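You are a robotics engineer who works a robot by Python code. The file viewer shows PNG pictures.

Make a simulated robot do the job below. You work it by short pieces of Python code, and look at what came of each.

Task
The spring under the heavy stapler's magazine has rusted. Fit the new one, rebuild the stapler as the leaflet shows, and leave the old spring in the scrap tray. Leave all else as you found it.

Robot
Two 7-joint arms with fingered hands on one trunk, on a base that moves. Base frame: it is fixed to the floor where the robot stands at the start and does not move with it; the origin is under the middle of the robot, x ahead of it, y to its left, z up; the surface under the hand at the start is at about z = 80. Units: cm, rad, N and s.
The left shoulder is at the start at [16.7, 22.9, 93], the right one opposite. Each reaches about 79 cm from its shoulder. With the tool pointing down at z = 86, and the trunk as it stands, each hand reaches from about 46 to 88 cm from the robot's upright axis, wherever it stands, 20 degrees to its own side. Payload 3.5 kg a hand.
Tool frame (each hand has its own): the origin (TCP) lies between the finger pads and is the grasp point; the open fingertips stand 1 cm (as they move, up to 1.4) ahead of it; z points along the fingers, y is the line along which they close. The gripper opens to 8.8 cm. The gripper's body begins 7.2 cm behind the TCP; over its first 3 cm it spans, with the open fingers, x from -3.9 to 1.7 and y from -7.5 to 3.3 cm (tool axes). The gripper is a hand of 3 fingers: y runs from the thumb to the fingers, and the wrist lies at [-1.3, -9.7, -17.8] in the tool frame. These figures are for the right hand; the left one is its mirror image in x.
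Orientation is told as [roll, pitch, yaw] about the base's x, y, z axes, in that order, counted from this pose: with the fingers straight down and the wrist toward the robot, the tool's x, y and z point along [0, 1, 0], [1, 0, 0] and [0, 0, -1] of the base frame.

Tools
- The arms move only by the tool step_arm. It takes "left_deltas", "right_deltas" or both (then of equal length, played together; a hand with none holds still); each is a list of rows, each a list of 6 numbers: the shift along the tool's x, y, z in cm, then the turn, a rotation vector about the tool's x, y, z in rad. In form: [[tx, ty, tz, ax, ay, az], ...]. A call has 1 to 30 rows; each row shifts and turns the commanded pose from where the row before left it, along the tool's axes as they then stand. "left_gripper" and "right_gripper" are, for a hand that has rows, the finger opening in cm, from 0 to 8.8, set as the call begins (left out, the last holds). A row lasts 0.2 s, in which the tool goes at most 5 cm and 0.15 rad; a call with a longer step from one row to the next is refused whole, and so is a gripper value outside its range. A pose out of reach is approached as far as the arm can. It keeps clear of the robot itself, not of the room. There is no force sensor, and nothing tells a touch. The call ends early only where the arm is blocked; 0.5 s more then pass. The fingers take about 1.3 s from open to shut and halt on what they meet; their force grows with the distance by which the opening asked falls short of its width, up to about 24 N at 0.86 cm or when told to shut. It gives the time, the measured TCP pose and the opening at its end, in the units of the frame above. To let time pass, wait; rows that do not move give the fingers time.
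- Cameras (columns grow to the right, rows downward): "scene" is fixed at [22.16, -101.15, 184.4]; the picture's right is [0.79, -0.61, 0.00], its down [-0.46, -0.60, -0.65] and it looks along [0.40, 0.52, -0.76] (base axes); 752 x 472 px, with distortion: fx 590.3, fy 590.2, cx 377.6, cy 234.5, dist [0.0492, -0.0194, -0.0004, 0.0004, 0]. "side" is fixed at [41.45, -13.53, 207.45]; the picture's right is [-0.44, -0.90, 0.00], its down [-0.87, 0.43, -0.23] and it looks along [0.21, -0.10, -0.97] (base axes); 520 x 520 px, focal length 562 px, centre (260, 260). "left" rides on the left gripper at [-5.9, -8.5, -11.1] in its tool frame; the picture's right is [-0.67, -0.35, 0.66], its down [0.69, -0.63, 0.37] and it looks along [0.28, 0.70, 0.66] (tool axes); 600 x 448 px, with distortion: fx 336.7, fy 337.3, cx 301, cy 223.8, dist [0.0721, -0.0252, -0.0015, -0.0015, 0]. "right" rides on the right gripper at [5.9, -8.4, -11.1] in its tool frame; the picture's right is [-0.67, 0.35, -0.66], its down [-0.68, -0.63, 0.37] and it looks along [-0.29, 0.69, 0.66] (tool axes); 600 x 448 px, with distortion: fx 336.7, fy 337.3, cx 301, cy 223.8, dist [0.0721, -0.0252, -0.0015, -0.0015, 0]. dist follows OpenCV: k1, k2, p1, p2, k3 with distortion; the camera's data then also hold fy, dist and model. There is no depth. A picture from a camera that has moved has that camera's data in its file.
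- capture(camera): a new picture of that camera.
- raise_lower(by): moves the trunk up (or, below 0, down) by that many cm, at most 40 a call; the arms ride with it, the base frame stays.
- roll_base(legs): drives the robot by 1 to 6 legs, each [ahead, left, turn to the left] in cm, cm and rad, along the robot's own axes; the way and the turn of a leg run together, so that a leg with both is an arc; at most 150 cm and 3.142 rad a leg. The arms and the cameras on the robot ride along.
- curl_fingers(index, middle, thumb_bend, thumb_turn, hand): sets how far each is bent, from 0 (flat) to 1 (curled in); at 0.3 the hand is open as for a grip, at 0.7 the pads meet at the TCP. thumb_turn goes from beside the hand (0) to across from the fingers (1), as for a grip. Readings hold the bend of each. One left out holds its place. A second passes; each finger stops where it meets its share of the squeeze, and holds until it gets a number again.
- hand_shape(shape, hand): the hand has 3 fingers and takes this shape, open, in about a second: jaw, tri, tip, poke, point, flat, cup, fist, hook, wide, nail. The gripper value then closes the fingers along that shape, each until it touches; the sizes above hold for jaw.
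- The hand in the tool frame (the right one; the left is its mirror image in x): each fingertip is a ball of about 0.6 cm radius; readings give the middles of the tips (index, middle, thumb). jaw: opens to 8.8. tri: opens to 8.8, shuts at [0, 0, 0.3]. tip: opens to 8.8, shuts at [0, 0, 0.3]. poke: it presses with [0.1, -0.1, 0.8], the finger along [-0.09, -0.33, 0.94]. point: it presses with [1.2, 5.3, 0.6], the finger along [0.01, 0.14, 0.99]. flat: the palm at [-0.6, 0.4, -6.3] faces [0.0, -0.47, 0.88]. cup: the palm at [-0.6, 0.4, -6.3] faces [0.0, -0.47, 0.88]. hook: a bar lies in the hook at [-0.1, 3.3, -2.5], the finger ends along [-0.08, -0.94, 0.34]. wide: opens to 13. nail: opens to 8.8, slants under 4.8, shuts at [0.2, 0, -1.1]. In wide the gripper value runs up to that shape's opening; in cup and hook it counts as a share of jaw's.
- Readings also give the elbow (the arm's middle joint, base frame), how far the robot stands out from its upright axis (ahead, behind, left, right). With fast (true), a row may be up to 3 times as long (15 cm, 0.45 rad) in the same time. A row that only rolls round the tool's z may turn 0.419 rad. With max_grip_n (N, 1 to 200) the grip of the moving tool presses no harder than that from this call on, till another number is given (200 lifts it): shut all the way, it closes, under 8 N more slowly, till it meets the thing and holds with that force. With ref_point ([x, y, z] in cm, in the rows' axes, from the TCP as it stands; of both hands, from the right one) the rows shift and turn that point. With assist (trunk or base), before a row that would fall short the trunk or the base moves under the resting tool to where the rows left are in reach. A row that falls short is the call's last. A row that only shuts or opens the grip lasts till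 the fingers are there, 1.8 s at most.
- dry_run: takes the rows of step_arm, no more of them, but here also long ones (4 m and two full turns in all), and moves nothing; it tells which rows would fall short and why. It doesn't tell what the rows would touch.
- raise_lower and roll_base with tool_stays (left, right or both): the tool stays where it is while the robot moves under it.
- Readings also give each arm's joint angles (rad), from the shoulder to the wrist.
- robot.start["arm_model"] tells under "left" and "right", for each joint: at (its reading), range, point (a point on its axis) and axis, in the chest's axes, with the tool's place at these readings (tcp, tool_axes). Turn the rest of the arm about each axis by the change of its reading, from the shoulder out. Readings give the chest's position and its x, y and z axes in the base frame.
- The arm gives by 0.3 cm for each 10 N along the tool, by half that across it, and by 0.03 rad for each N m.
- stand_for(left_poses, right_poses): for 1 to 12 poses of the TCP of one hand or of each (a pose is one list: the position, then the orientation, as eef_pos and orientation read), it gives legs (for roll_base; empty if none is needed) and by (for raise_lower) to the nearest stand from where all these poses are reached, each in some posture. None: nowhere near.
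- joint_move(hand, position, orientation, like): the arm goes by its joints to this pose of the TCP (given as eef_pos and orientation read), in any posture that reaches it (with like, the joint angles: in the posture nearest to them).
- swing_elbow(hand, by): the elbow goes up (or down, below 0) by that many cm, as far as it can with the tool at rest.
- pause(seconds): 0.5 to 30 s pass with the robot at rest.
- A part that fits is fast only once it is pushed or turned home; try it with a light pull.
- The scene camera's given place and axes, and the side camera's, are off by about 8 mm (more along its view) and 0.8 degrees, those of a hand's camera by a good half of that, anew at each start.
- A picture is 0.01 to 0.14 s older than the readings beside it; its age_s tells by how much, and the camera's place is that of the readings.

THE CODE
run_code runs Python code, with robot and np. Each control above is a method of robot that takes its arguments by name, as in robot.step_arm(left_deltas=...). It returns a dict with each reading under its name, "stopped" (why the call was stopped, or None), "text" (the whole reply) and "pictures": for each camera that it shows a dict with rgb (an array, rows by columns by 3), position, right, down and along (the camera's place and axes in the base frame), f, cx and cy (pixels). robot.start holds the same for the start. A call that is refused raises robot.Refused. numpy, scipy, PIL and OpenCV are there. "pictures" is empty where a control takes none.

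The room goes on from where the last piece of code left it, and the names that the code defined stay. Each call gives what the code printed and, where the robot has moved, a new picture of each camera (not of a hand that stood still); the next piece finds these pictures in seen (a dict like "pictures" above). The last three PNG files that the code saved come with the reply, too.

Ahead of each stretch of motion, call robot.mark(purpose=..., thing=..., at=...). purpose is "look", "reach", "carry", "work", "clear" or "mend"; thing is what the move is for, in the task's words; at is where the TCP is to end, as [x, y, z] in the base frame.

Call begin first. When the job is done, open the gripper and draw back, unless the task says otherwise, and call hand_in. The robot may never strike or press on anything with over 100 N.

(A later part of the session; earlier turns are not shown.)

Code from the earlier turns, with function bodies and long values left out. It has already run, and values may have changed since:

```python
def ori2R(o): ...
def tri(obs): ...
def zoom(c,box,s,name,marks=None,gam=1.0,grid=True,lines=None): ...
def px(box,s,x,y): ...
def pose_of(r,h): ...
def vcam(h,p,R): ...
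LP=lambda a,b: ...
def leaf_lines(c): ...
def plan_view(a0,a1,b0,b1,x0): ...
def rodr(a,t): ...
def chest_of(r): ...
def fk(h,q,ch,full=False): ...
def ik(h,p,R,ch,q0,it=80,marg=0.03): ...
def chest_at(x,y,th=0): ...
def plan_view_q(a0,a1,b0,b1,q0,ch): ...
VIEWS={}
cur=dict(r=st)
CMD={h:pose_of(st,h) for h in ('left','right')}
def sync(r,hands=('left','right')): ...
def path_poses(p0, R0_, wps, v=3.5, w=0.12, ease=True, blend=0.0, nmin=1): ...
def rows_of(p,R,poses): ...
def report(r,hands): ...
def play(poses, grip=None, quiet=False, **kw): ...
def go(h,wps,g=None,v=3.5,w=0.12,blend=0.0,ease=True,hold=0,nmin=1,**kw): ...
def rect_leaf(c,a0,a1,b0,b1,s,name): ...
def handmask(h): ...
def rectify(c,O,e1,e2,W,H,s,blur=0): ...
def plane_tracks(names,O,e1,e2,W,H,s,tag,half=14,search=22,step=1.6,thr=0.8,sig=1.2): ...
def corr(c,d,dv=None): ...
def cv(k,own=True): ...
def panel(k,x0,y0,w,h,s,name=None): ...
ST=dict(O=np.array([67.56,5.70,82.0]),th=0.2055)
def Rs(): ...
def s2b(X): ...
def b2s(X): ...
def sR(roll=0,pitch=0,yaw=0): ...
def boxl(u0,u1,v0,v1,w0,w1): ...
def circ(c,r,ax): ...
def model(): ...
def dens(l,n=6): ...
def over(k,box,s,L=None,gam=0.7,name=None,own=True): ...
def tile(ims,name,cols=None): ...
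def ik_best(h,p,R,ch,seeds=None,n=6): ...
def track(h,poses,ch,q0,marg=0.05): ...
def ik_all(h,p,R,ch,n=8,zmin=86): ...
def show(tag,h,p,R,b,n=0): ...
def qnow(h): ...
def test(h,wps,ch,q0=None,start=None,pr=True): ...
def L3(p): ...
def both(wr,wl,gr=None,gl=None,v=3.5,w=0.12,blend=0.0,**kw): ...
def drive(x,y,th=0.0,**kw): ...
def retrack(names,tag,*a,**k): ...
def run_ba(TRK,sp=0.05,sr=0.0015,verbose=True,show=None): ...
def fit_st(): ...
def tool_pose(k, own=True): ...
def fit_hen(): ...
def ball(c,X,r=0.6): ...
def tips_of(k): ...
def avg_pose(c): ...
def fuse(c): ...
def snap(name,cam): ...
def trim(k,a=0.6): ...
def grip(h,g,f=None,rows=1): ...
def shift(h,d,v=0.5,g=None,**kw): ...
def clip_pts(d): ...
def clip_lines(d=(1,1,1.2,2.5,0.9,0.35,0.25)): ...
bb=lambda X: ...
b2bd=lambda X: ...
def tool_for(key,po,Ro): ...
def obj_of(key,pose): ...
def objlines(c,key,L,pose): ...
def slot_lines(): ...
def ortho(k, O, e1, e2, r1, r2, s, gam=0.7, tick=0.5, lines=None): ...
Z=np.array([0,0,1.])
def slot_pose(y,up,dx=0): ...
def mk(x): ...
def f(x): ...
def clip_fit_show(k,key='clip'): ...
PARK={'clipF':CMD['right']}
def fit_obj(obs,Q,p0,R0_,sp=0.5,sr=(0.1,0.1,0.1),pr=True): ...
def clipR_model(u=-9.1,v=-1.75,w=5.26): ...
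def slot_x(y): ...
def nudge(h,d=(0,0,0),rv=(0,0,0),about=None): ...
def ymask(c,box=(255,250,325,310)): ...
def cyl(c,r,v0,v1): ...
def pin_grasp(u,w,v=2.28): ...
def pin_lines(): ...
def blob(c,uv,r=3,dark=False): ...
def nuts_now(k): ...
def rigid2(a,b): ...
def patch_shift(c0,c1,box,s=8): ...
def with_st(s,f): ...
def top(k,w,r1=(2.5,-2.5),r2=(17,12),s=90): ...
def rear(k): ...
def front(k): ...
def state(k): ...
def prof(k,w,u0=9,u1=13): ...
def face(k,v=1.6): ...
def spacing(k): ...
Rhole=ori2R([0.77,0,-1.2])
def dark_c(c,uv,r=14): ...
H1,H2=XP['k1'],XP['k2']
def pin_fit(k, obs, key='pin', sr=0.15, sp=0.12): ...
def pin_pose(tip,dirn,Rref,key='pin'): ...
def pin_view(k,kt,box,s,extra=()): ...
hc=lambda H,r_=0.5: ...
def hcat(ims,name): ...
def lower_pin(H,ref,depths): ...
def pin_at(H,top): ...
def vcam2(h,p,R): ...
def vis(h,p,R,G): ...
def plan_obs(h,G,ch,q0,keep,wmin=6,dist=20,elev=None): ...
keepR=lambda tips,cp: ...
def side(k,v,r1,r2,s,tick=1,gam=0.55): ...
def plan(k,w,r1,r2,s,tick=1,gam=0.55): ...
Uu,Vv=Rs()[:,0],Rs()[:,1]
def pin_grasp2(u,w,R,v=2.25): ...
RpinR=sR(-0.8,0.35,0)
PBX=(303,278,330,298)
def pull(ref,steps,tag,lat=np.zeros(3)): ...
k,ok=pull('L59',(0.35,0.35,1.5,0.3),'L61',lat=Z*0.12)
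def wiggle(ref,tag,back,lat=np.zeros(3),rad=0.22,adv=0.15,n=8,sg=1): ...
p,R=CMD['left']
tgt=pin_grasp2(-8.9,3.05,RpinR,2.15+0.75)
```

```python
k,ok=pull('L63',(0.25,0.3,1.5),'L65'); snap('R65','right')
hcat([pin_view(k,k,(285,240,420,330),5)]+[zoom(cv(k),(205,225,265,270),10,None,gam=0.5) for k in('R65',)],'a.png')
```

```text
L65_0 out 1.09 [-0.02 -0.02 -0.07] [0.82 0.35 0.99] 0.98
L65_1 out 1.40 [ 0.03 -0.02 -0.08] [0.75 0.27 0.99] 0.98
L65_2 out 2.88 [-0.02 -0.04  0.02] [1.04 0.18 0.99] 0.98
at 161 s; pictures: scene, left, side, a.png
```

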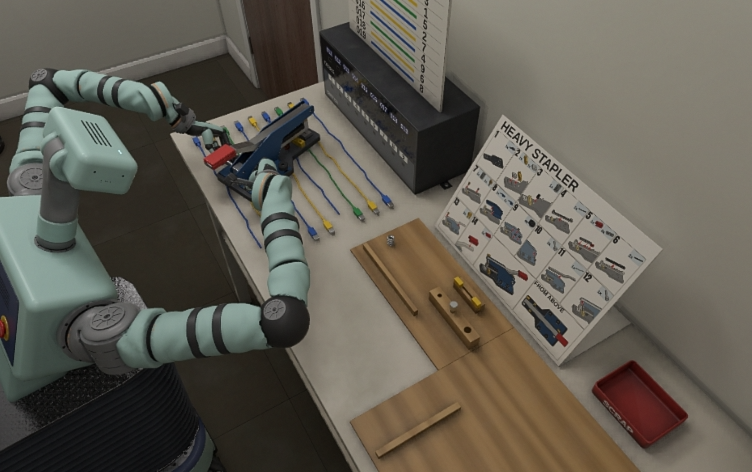

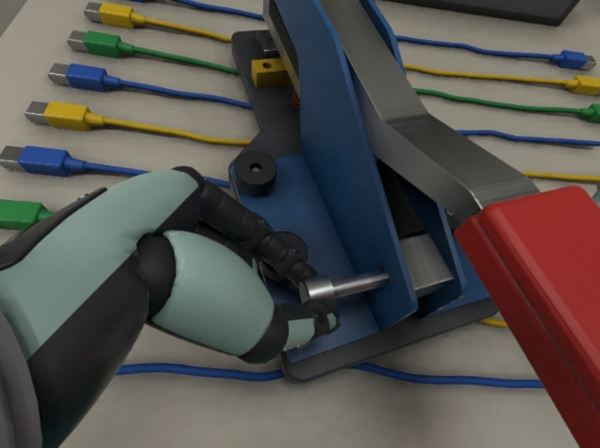

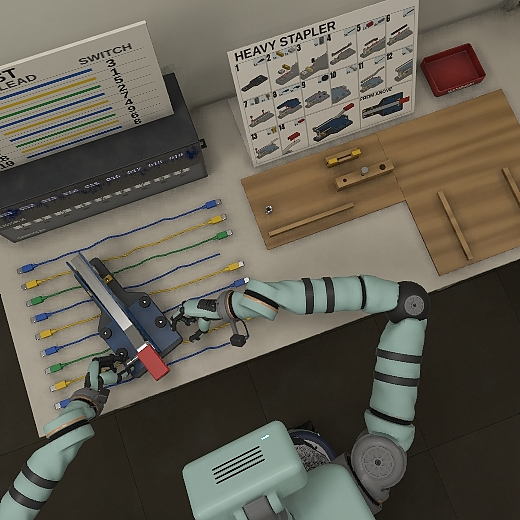

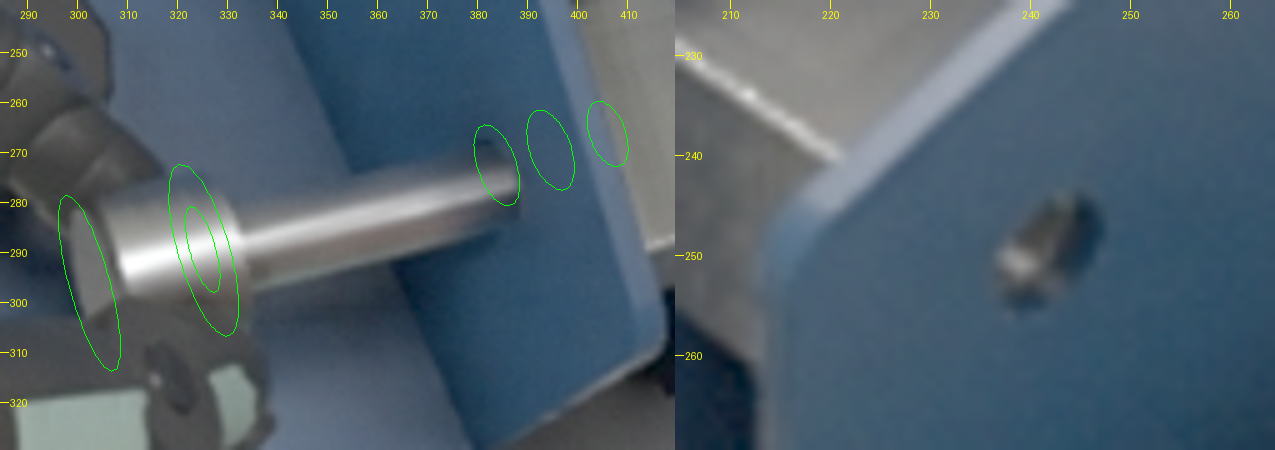

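```python
r=shift('left',Vv*0.25+Uu*0.12,v=0.2,quiet=True,max_grip_n=11); snap('L66','left')
e,s=wiggle('L66','L67',0.0,rad=0.2,adv=0.3,n=8)
k,ok=pull('L66',(0.25,0.3),'L68')
hcat([zoom(cv(k_),(360,245,430,305),8,None,gam=0.45) for k_ in('L66','L67',k)],'a.png')
```

```text
L67 out 3.49 [ 0.01  0.02 -0.08] [-0.13 -0.38  0.99] 1.07
L68_0 out 3.54 [-0.02 -0.18 -0.05] [ 1.08 -0.78  1.  ] 1.07
L68_1 out 4.01 [-0.07 -0.01 -0.02] [ 0.08 -0.5   0.98] 1.09
at 165 s; pictures: scene, left, side, a.png
```

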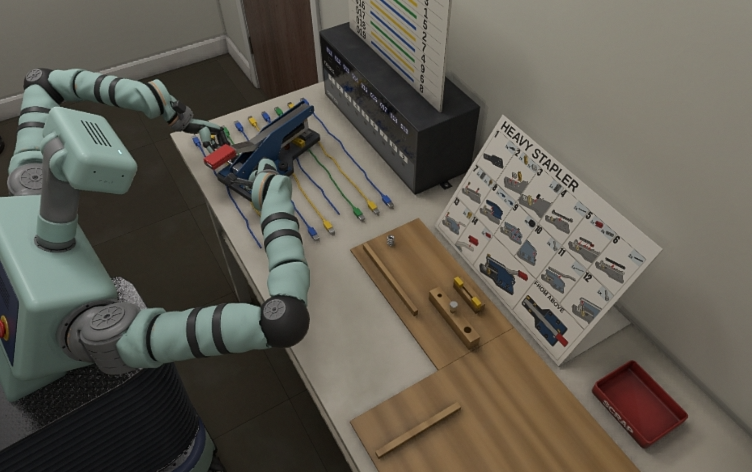

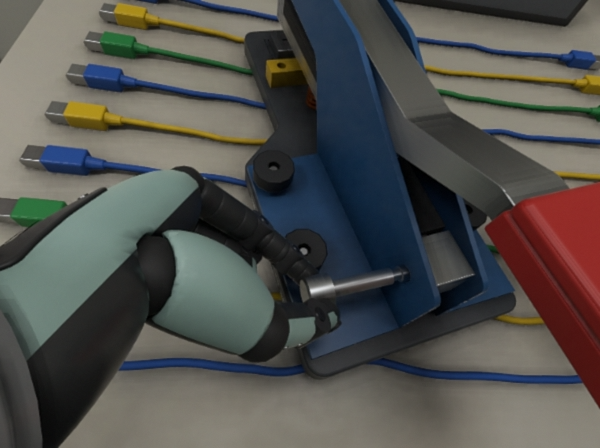

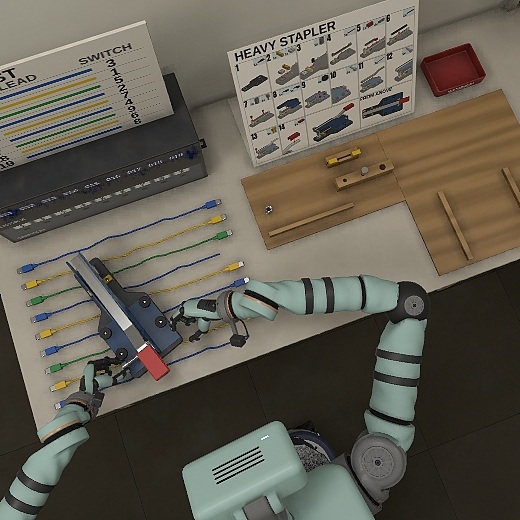

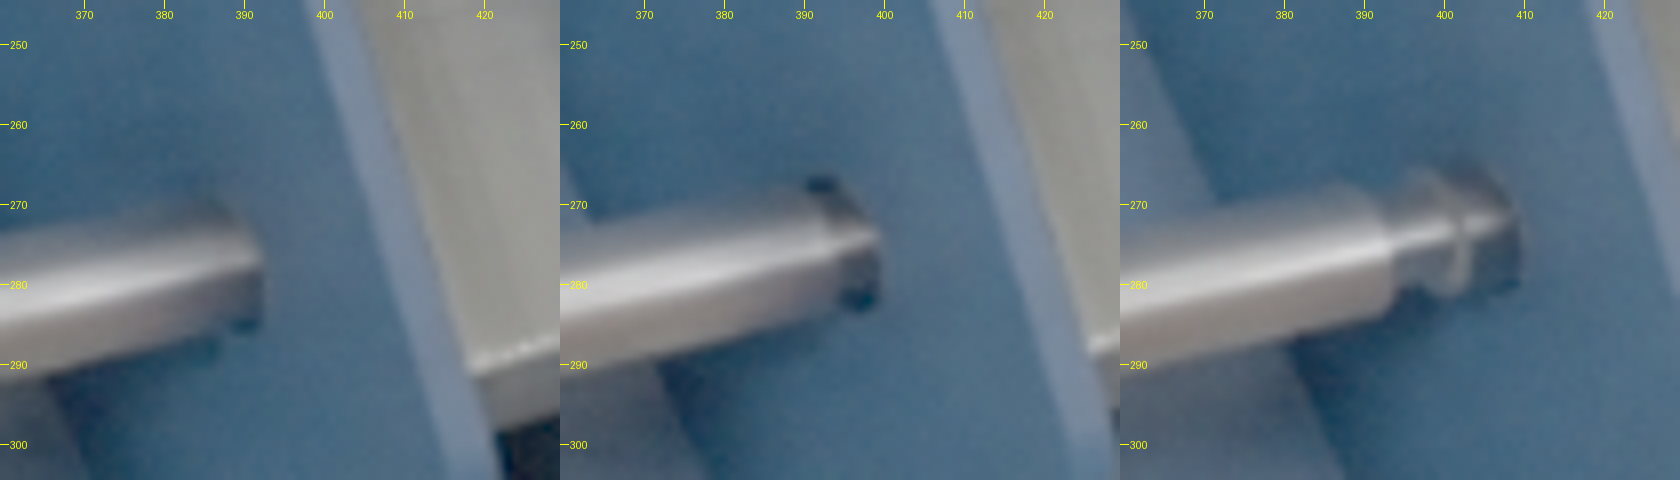

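```python
r=shift('left',Vv*1.1,v=0.5,quiet=True); snap('L69','left')
robot.mark(purpose='carry',thing="the stapler's rear pin",at=L3(H1+[0,0,2]))
bx,by,_=cur['r']['robot x, y, heading']; B1=(11.7,-43.6); d=np.array([bx-B1[0],by-B1[1],0])
preL=H1+[-1,6,19.5]+d; obsR=(np.array([72.8,-65.5,93.])+d,ori2R([0.7,0,0.0]))
test('left',[(s2b((-8,8,15)),sR(-0.5,0.2,-0.3)),(preL,Rhole)],chest_of(cur['r']))
r=both([obsR],[(s2b((-8,8,15)),sR(-0.5,0.2,-0.3)),(preL,Rhole)],blend=1.5)
print(r['left_elbow'])
if r['left_elbow'][2]>102.5:
    drive(*B1); snap('L70','left'); snap('R70','right'); trim('L70',1); trim('R70',1)
    hcat([pin_view('L69','L69',(290,235,450,315),5.5,[s2b(circ((-8.9,1.55,3.07),0.45,1))]),pin_view('L70','L70',(290,235,450,315),5.5)],'a.png')
```

```text
left [58.  11.6 97.1] q [ 2.11  1.49 -1.    1.82  2.37 -1.62  1.56] el [ 35.  41. 101.] miss 0.00
   left [ 62.1  -9.7 103. ] q [ 2.33  0.72 -0.96  1.64  1.71 -1.79  0.53] el [ 46.  21. 104.] miss 0.00
right p [ 61.66 -28.44  92.84] o [0.701 0.001 0.006] gap 2.87 err [-0.13 -0.22 -0.16] [0.001 0.001 0.006] q [ 1.957  1.761 -1.155  1.936 -1.457  0.953 -2.478]
left p [ 62.14  -9.68 103.  ] o [ 0.773  0.002 -1.2  ] gap 1.11 err [ 0.072 -0.006  0.027] [ 0.003 -0.002 -0.   ] q [ 2.344  0.738 -0.977  1.656  1.712 -1.775  0.534]
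[44.89, 21.28, 104.6]
base [11.38, -43.46, 0.0] None
trim left [-0.06  0.03 -0.09] [-1.3  0.5  1. ]
trim right [ 0.08  0.01 -0.02] [-0.6 -0.7 -0. ]
at 175 s; pictures: scene, right, left, side, a.png
```

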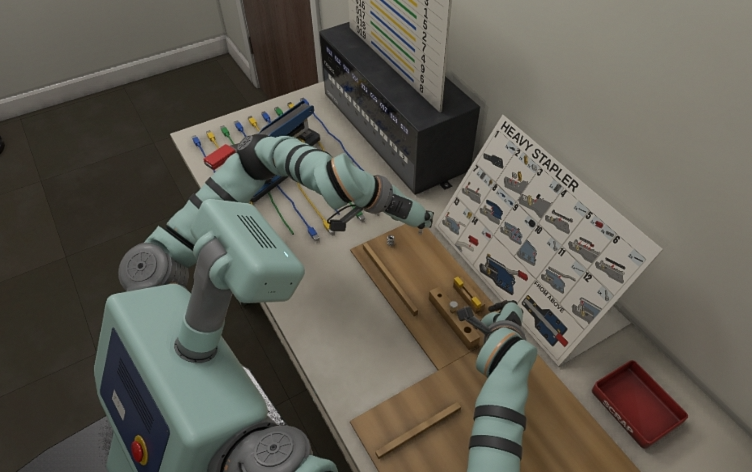

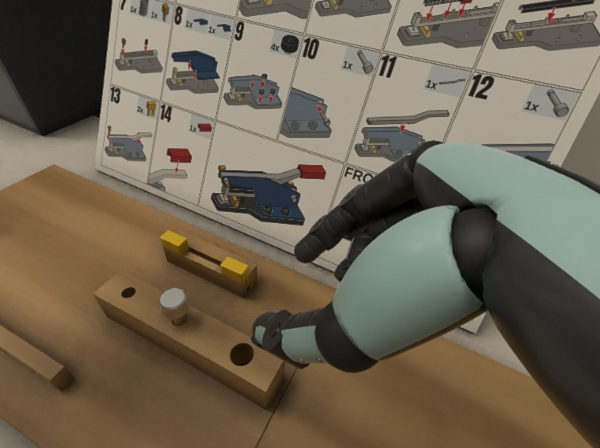

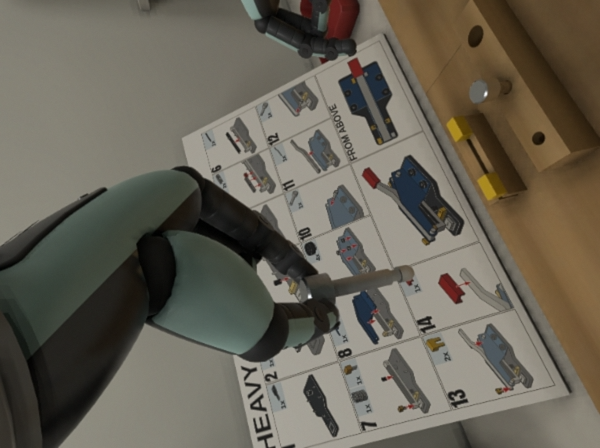

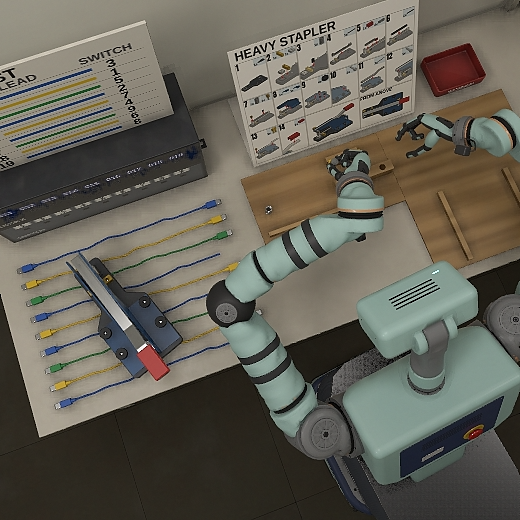

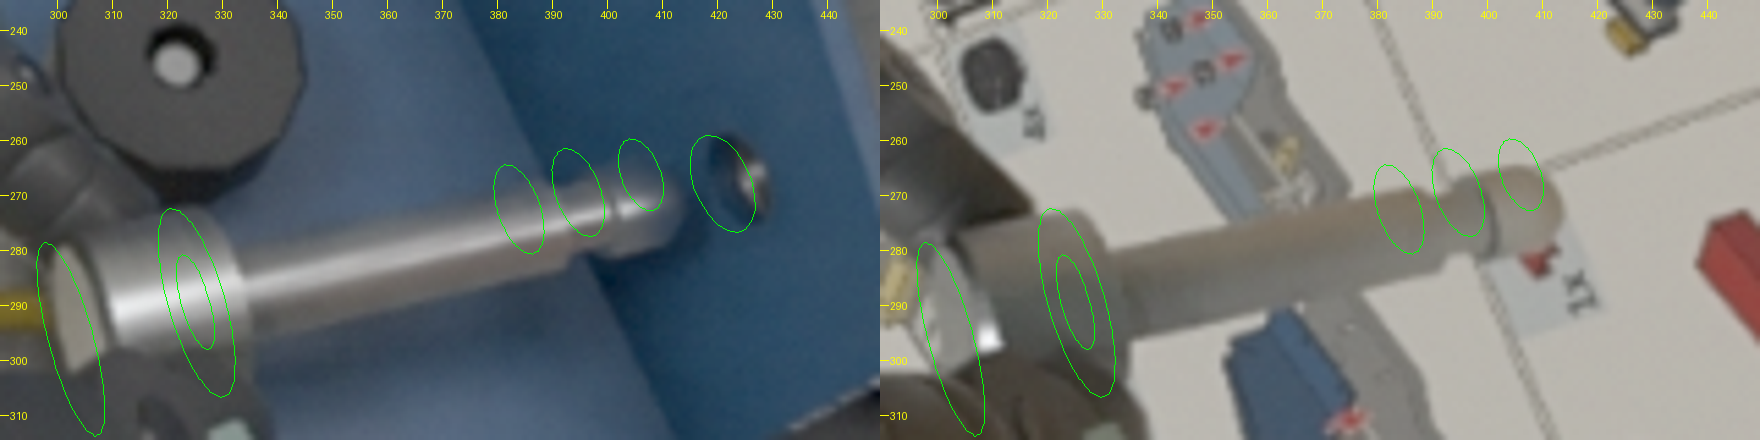

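```python
b_=((290,235),5.5)
pin_fit('L70',[('L70',0.3,px(*b_,245,295),50),('L70',3.1,px(*b_,555,228),1.5),('L70',4.05,px(*b_,642,211),1.5)])
r=go('left',[pin_pose(H1+[0,0,1.0],-Z,Rhole)],v=3)
snap('L71','left'); snap('R71','right')
hcat([pin_view('L71','L71',(290,235,450,315),6,[hc(H1,0.44)]),pin_view('R71','L71',(95,230,165,310),9,[hc(H1,0.44)])],'a.png')
```

```text
pin fit [-0.031  0.004 -0.073 -0.045 -0.078] [ 0.  -0.  -0.3 -1.   0.3  0.6]
left p [ 74.14 -52.96  89.72] o [ 0.78  -0.093 -1.199] gap 1.11 err [ 0.093  0.05  -0.025] [-0.     0.001  0.001] q [ 2.112  0.586 -1.101  1.773  1.258 -1.609  0.728]
at 177 s; pictures: scene, left, side, a.png
```

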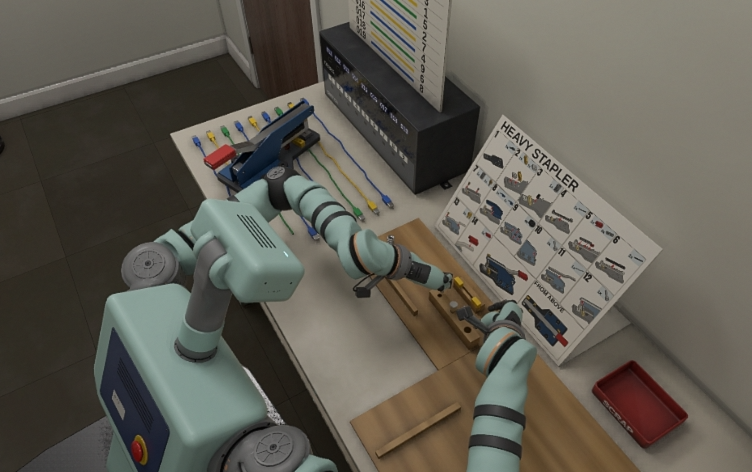

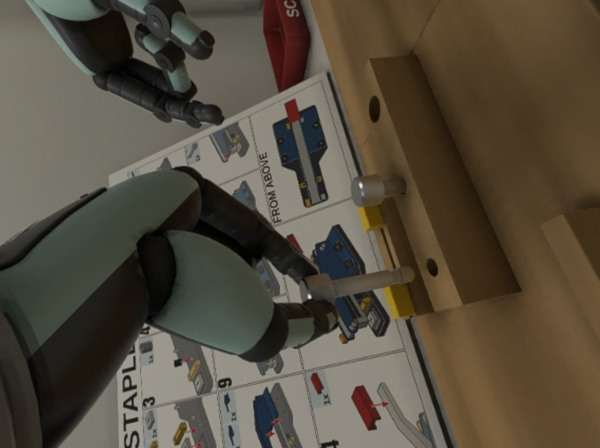

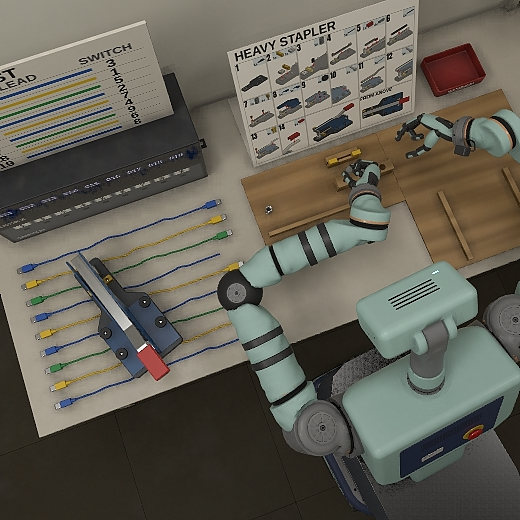

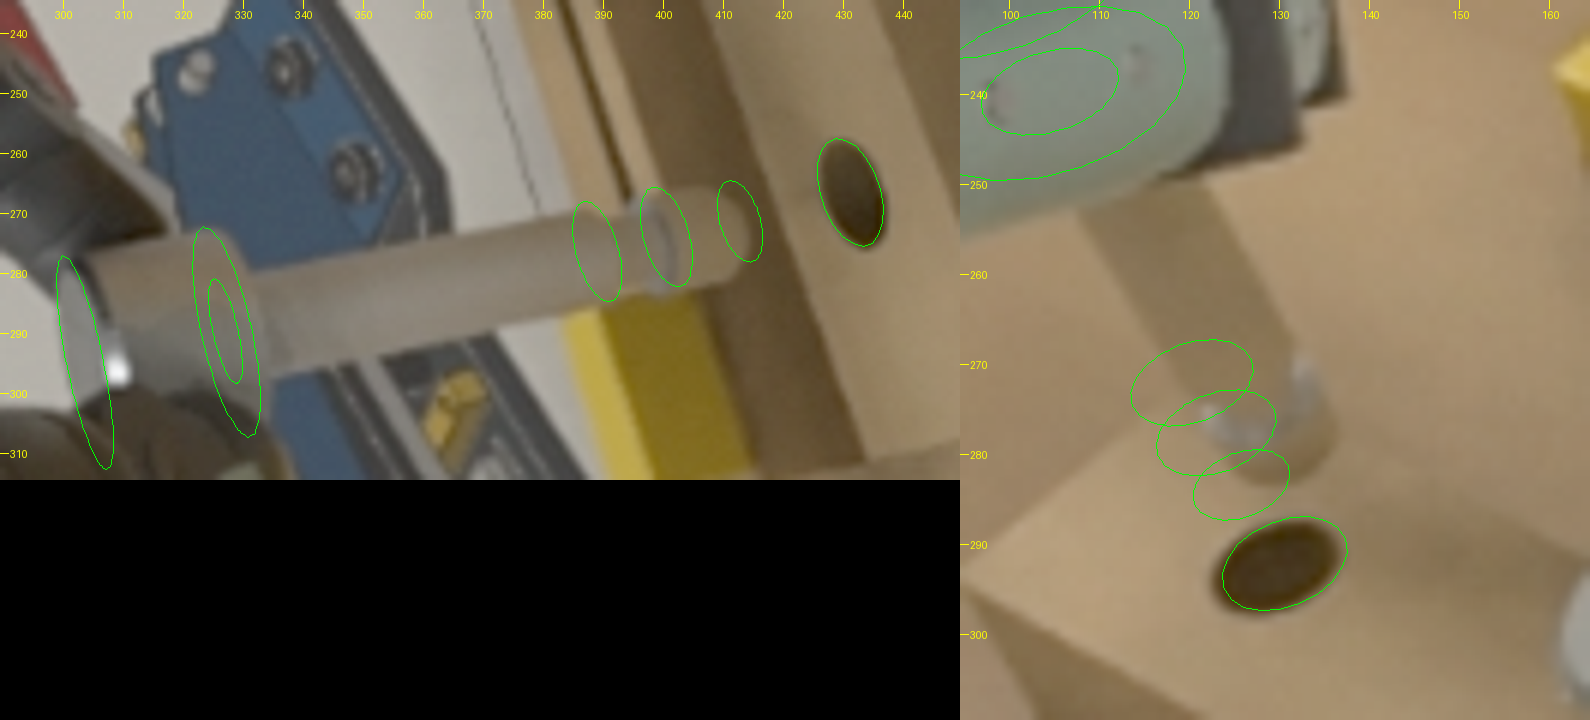

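```python
bR=((95,230),9); bL=((290,235),6); o=np.array([0.6,-0.3])
pin_fit('L71',[('L71',0.4,px(*bL,270,322),50),('L71',3.0,px(*bL,585,253),50),('L71',4.0,px(*bL,700,232),50),('R71',1.8,px(*bR,182,196)+o,50),('R71',3.8,px(*bR,306,410)+o,50)])
trim('L71',0.7)
r=go('left',[pin_pose(H1+[0,0,0.45],-Z,Rhole)],v=0.4,w=0.04)
snap('L72','left'); snap('R72','right')
hcat([pin_view('L72','L72',(290,235,450,315),5,[hc(H1,0.44)]),pin_view('R72','L72',(95,230,165,310),8,[hc(H1,0.44)])],'a.png')
```

```text
pin fit [ 0.137 -0.034  0.008  0.061  0.015] [ 0.2 -0.  -0.7 -0.1  0.5 -0.1 -0.4  0.1  0.1 -0. ]
trim left [-0.    0.06 -0.04] [-1.   0.8  1.8]
left p [ 74.05 -52.84  89.34] o [ 0.733 -0.061 -1.197] gap 1.11 err [0.124 0.139 0.143] [-0.001 -0.005  0.002] q [ 2.115  0.585 -1.098  1.747  1.319 -1.611  0.709]
at 177 s; pictures: scene, left, side, a.png
```

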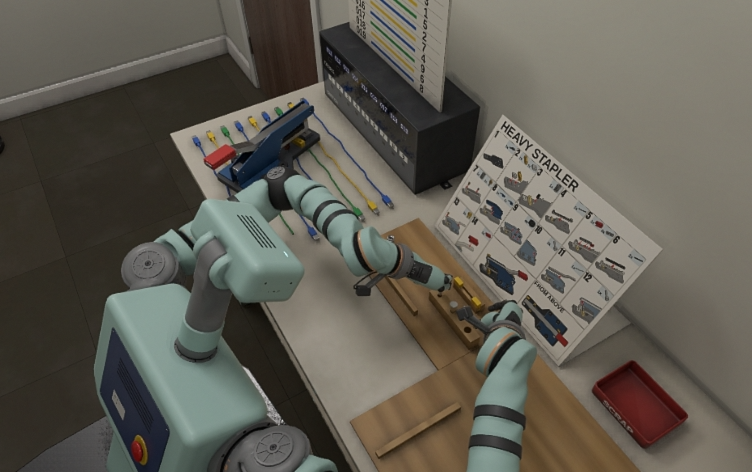

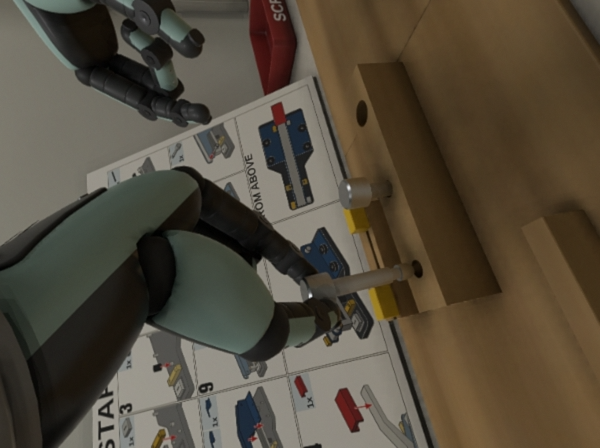

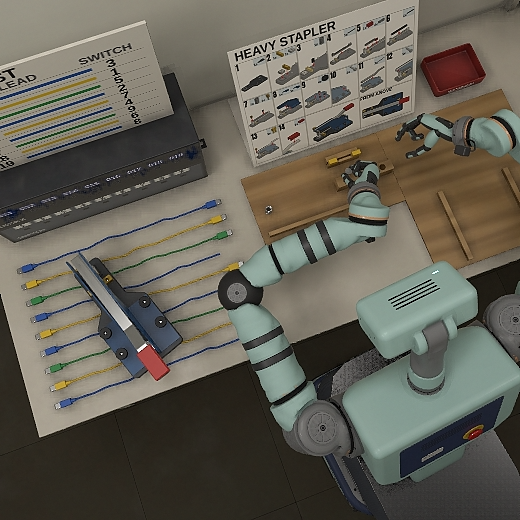

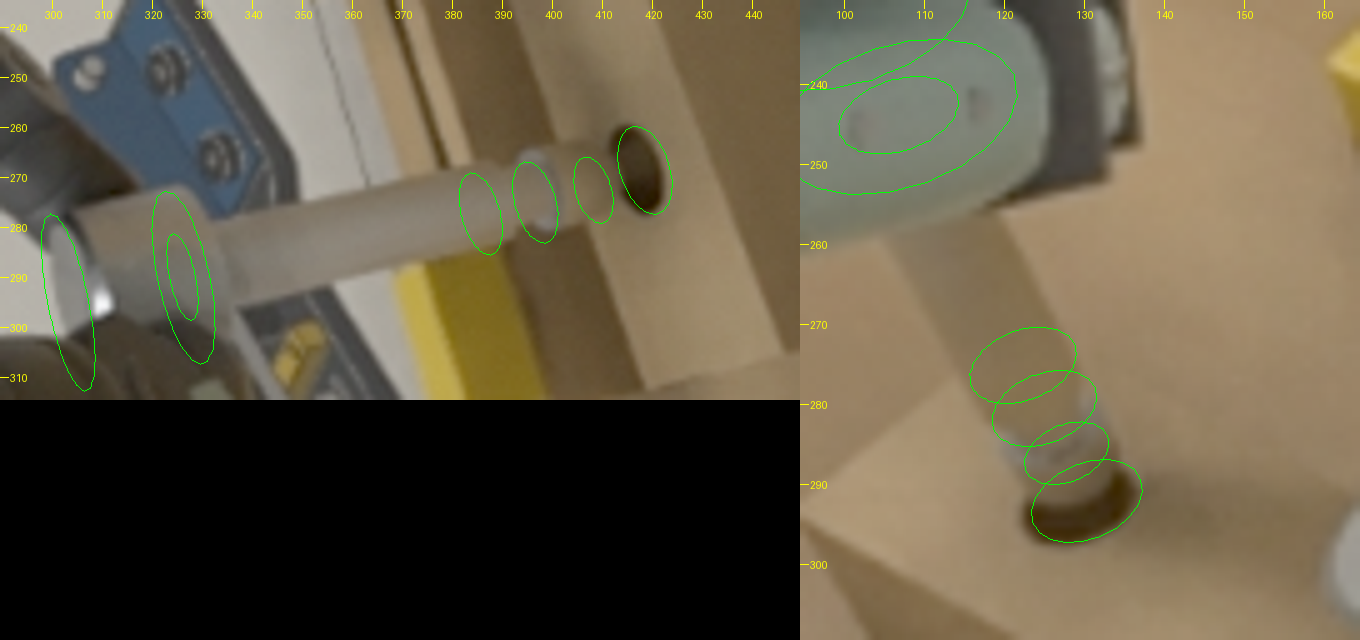

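```python
ok=True
for i,dz in enumerate((0.8,1.5,0.75)):
    r=shift('left',[0,0,-dz],v=0.3 if i!=1 else 0.5,quiet=True); k='L73_%d'%i; snap(k,'left')
    d=patch_shift(VIEWS['L72'],VIEWS[k],(303,278,330,298)); e=tool_pose(k)[0]-CMD['left'][0]; print(d,e.round(2))
    if d[0]<-1.5 or e[2]>0.3: ok=False; break
if ok:
    PARK['pinR']=tool_pose(k)
    robot.mark(purpose='clear',thing="the stapler's rear pin",at=L3(CMD['left'][0]+[-2,0,4]))
    r=grip('left',2.6)
    r=shift('left',[-2.0,-0.3,3.5],v=1.5); snap('L74','left')
```

```text
[-0.01 -0.18  0.99] [0.1  0.09 0.01]
[-0.05 -0.11  0.99] [0.09 0.02 0.02]
[ 0.01 -0.1   0.99] [ 0.03 -0.01  0.02]
left p [ 74.03 -53.    86.11] o [ 0.733 -0.061 -1.197] gap 2.39 err [ 0.104 -0.021 -0.037] [-0.001 -0.005  0.002] q [ 2.058  0.572 -1.126  1.772  1.243 -1.59   0.733]
tips [[-0.01, 1.86, 0.42], [0.66, -0.3, -4.02], [-0.14, -1.86, 0.32]]
left p [ 71.95 -53.29  89.7 ] o [ 0.73  -0.053 -1.198] gap 2.43 err [ 0.024 -0.011  0.053] [0.005 0.    0.001] q [ 2.14   0.576 -1.098  1.792  1.363 -1.674  0.778]
at 184 s; pictures: scene, left, side
```

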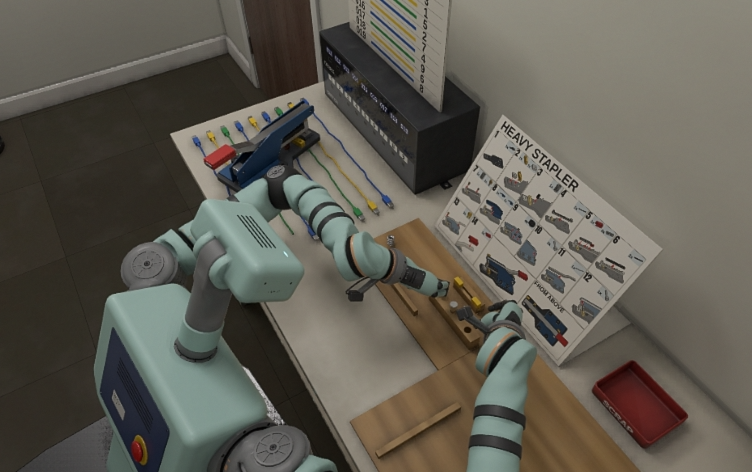

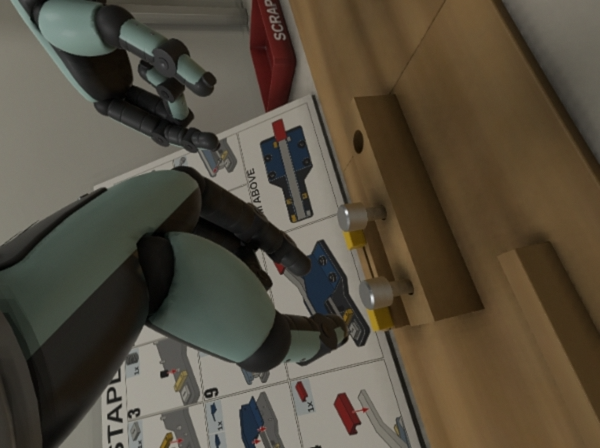

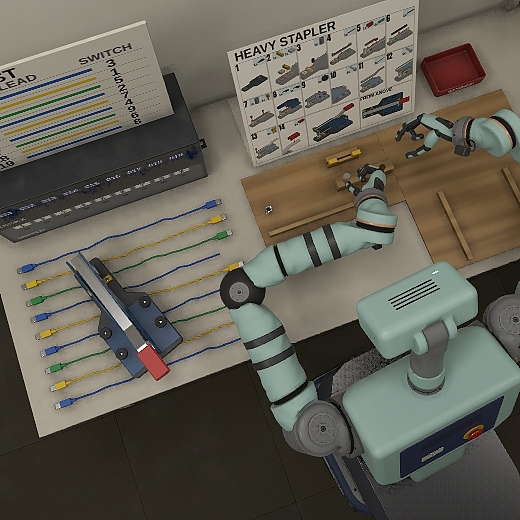

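```python
def hand_prof(kview,kt,x=0.2,r1=(-7,6),r2=(-8,2),s=55):
    p,R=tool_pose(kt); return ortho(kview,p+R[:,0]*x,R[:,1],R[:,2],r1,r2,s,gam=0.5,tick=1)
hcat([hand_prof('L3','R3'),hand_prof('L6','R6')],'a.png')
hcat([panel('RC',16.6,8.2,3.6,3.2,220),panel('RA',10.6,9.0,4.0,3.2,220)],'b.png')
```

```text
at 184 s; pictures: a.png, b.png
```

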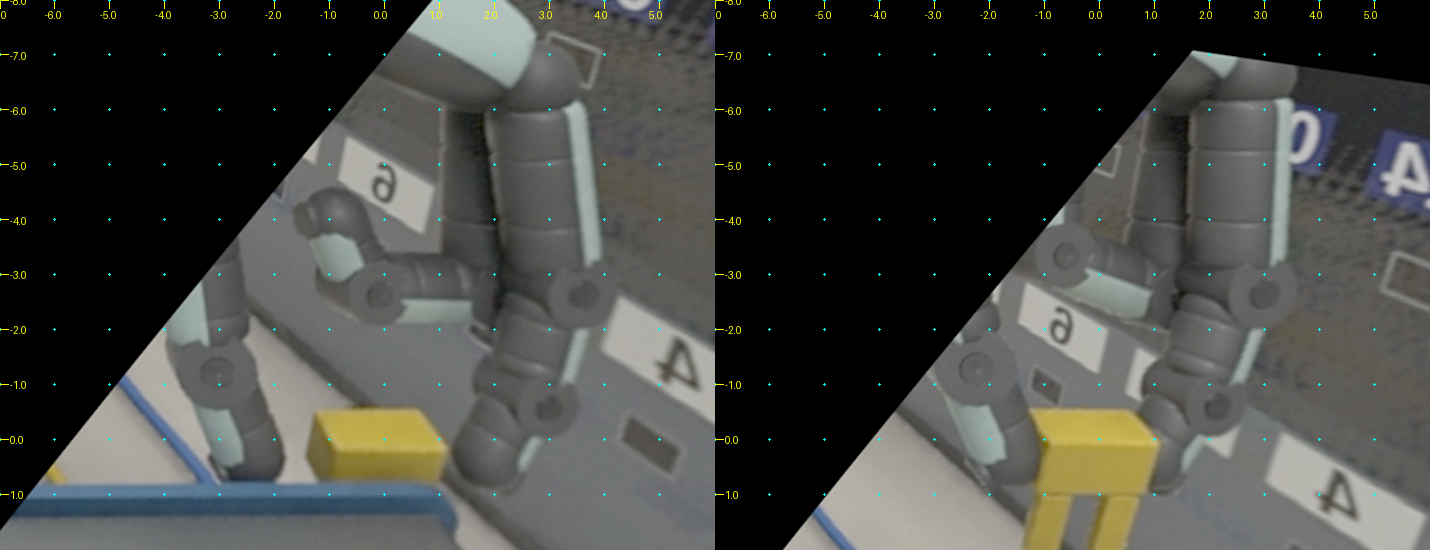

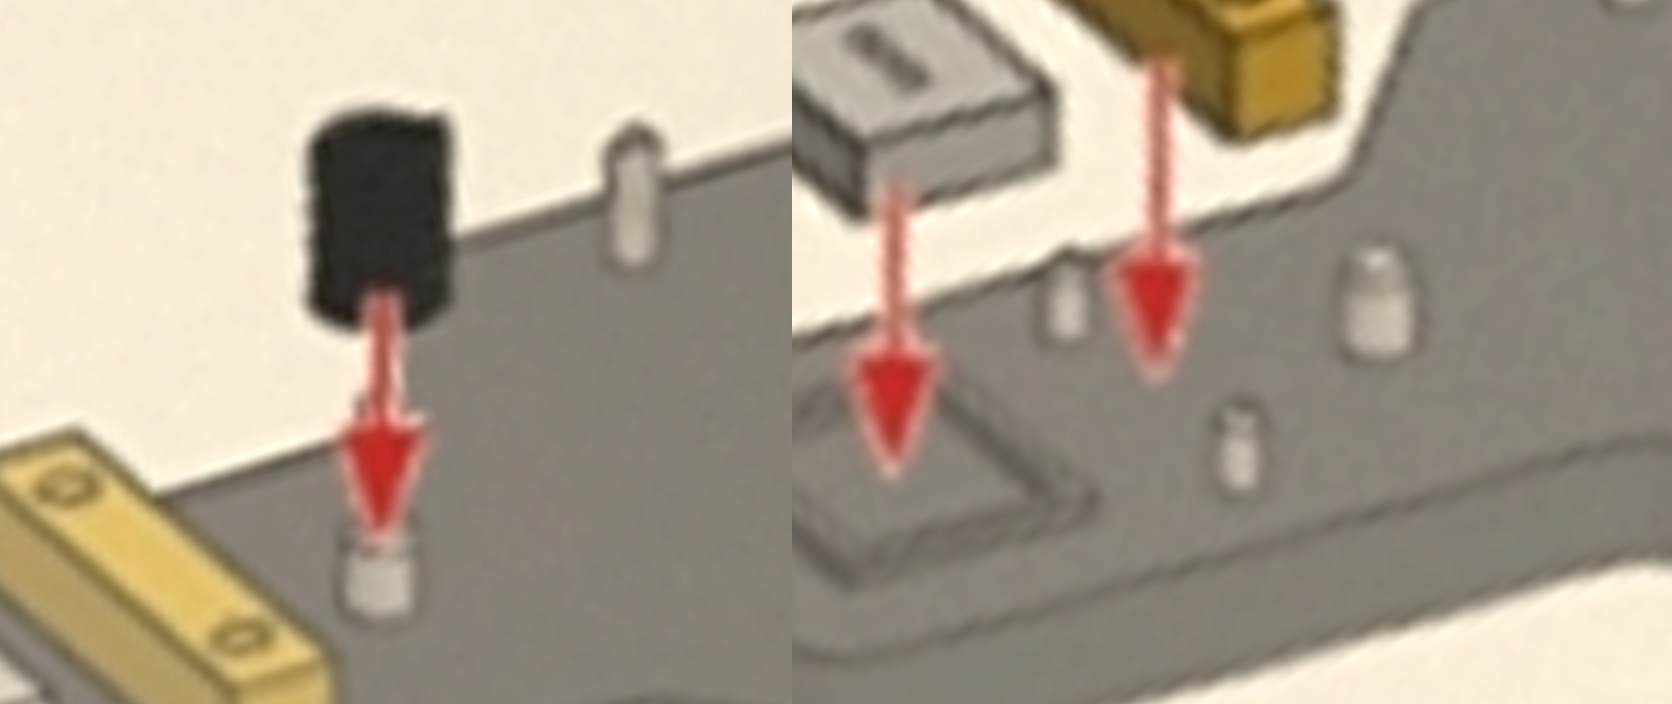

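```python
import inspect
r=cur['r']
print({k:(v if k not in('text','pictures') else '...') for k,v in r.items()})
print(ST)
print(list(VIEWS.keys()))
snap('S75','scene');snap('D75','side')
from PIL import Image
Image.fromarray(VIEWS['S75']['rgb']).resize((1504,944),Image.LANCZOS).save('s75.png')
Image.fromarray(VIEWS['D75']['rgb']).resize((1300,1300),Image.LANCZOS).save('d75.png')
```

```text
{'stopped': None, 'text': '...', 'clock': 183.9, 'left_eef_pos': [71.95, -53.29, 89.7], 'left_orientation': [0.73, -0.053, -1.198], 'left_finger_gap': 2.43, 'left_shape': 'tip', 'left_bend': [0.57, 0.93, 0.59, 1.0], 'left_fingertips': [[-0.01, 1.86, 0.42], [0.66, -0.38, -3.99], [-0.14, -1.86, 0.32]], 'left_joint angles': [2.14, 0.576, -1.098, 1.792, 1.363, -1.674, 0.778], 'left_elbow': [58.88, -19.24, 97.58], 'right_eef_pos': [72.79, -65.33, 92.95], 'right_orientation': [0.701, 0.001, 0.006], 'right_finger_gap': 2.87, 'right_shape': 'tip', 'right_bend': [0.55, 0.93, 0.57, 1.0], 'right_fingertips': [[-0.02, 2.2, 0.42], [-0.79, -0.39, -4.0], [-0.02, -2.2, 0.3]], 'right_joint angles': [1.958, 1.759, -1.155, 1.936, -1.459, 0.953, -2.475], 'right_elbow': [39.27, -93.5, 100.56], "left joints allow a turn about the tool's z of": [1.571, -1.222], 'trunk travel left (down, up)': [-3.1, 42.4], 'robot x, y, heading': [11.37, -43.44, 0.0], 'stands out': [64.9, 24.8, 30.7, 57.8], 'chest position': [23.13, -43.19, 92.18], 'chest axes': [[0.8894, 0.0048, -0.4571], [-0.0047, 1.0, 0.0015], [0.4571, 0.0008, 0.8894]], 'pictures': '...'}
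{'O': array([67.664,  5.734, 82.074]), 'th': 0.2394}
['L0', 'R0', 'C0', 'S0', 'L1', 'R1', 'RA', 'RC', 'RB', 'R2', 'L2', 'R3', 'L3', 'R4', 'L4', 'R5', 'L5', 'R6', 'L6', 'R7', 'R8', 'R9', 'S9', 'C9', 'R10', 'R11', 'R12', 'R13', 'R14', 'C14', 'S14', 'R15', 'C15', 'S15', 'R16', 'R17', 'R18', 'R19', 'R20', 'R21', 'L22', 'L23', 'S23', 'L24', 'L25', 'L26', 'S26', 'C26', 'L27', 'L28_0', 'L28_1', 'L28_2', 'S28', 'C28', 'R28', 'L29', 'L30', 'L31', 'L32', 'L33', 'L34', 'L35', 'L36', 'L37', 'L38', 'L39', 'L40', 'R40', 'L41', 'R41', 'L41_0', 'L41_1', 'L41_2', 'R42', 'L43', 'R43', 'S43', 'C43', 'L44', 'R44', 'L45', 'R45', 'L46', 'R46', 'L47', 'R47', 'L48', 'R48', 'L49', 'R49', 'L50', 'R50', 'L51', 'L52', 'R52', 'L53', 'L54', 'R54', 'L55', 'L56_0', 'L57_0', 'L57_1', 'R58', 'L59', 'L60', 'R60', 'L61_0', 'R61', 'L62', 'R62', 'L63', 'R63', 'L64', 'R64', 'L65_0', 'L65_1', 'L65_2', 'R65', 'L66', 'L67', 'L68_0', 'L68_1', 'L69', 'L70', 'R70', 'L71', 'R71', 'L72', 'R72', 'L73_0', 'L73_1', 'L73_2', 'L74']
at 184 s; pictures: s75.png, d75.png
```

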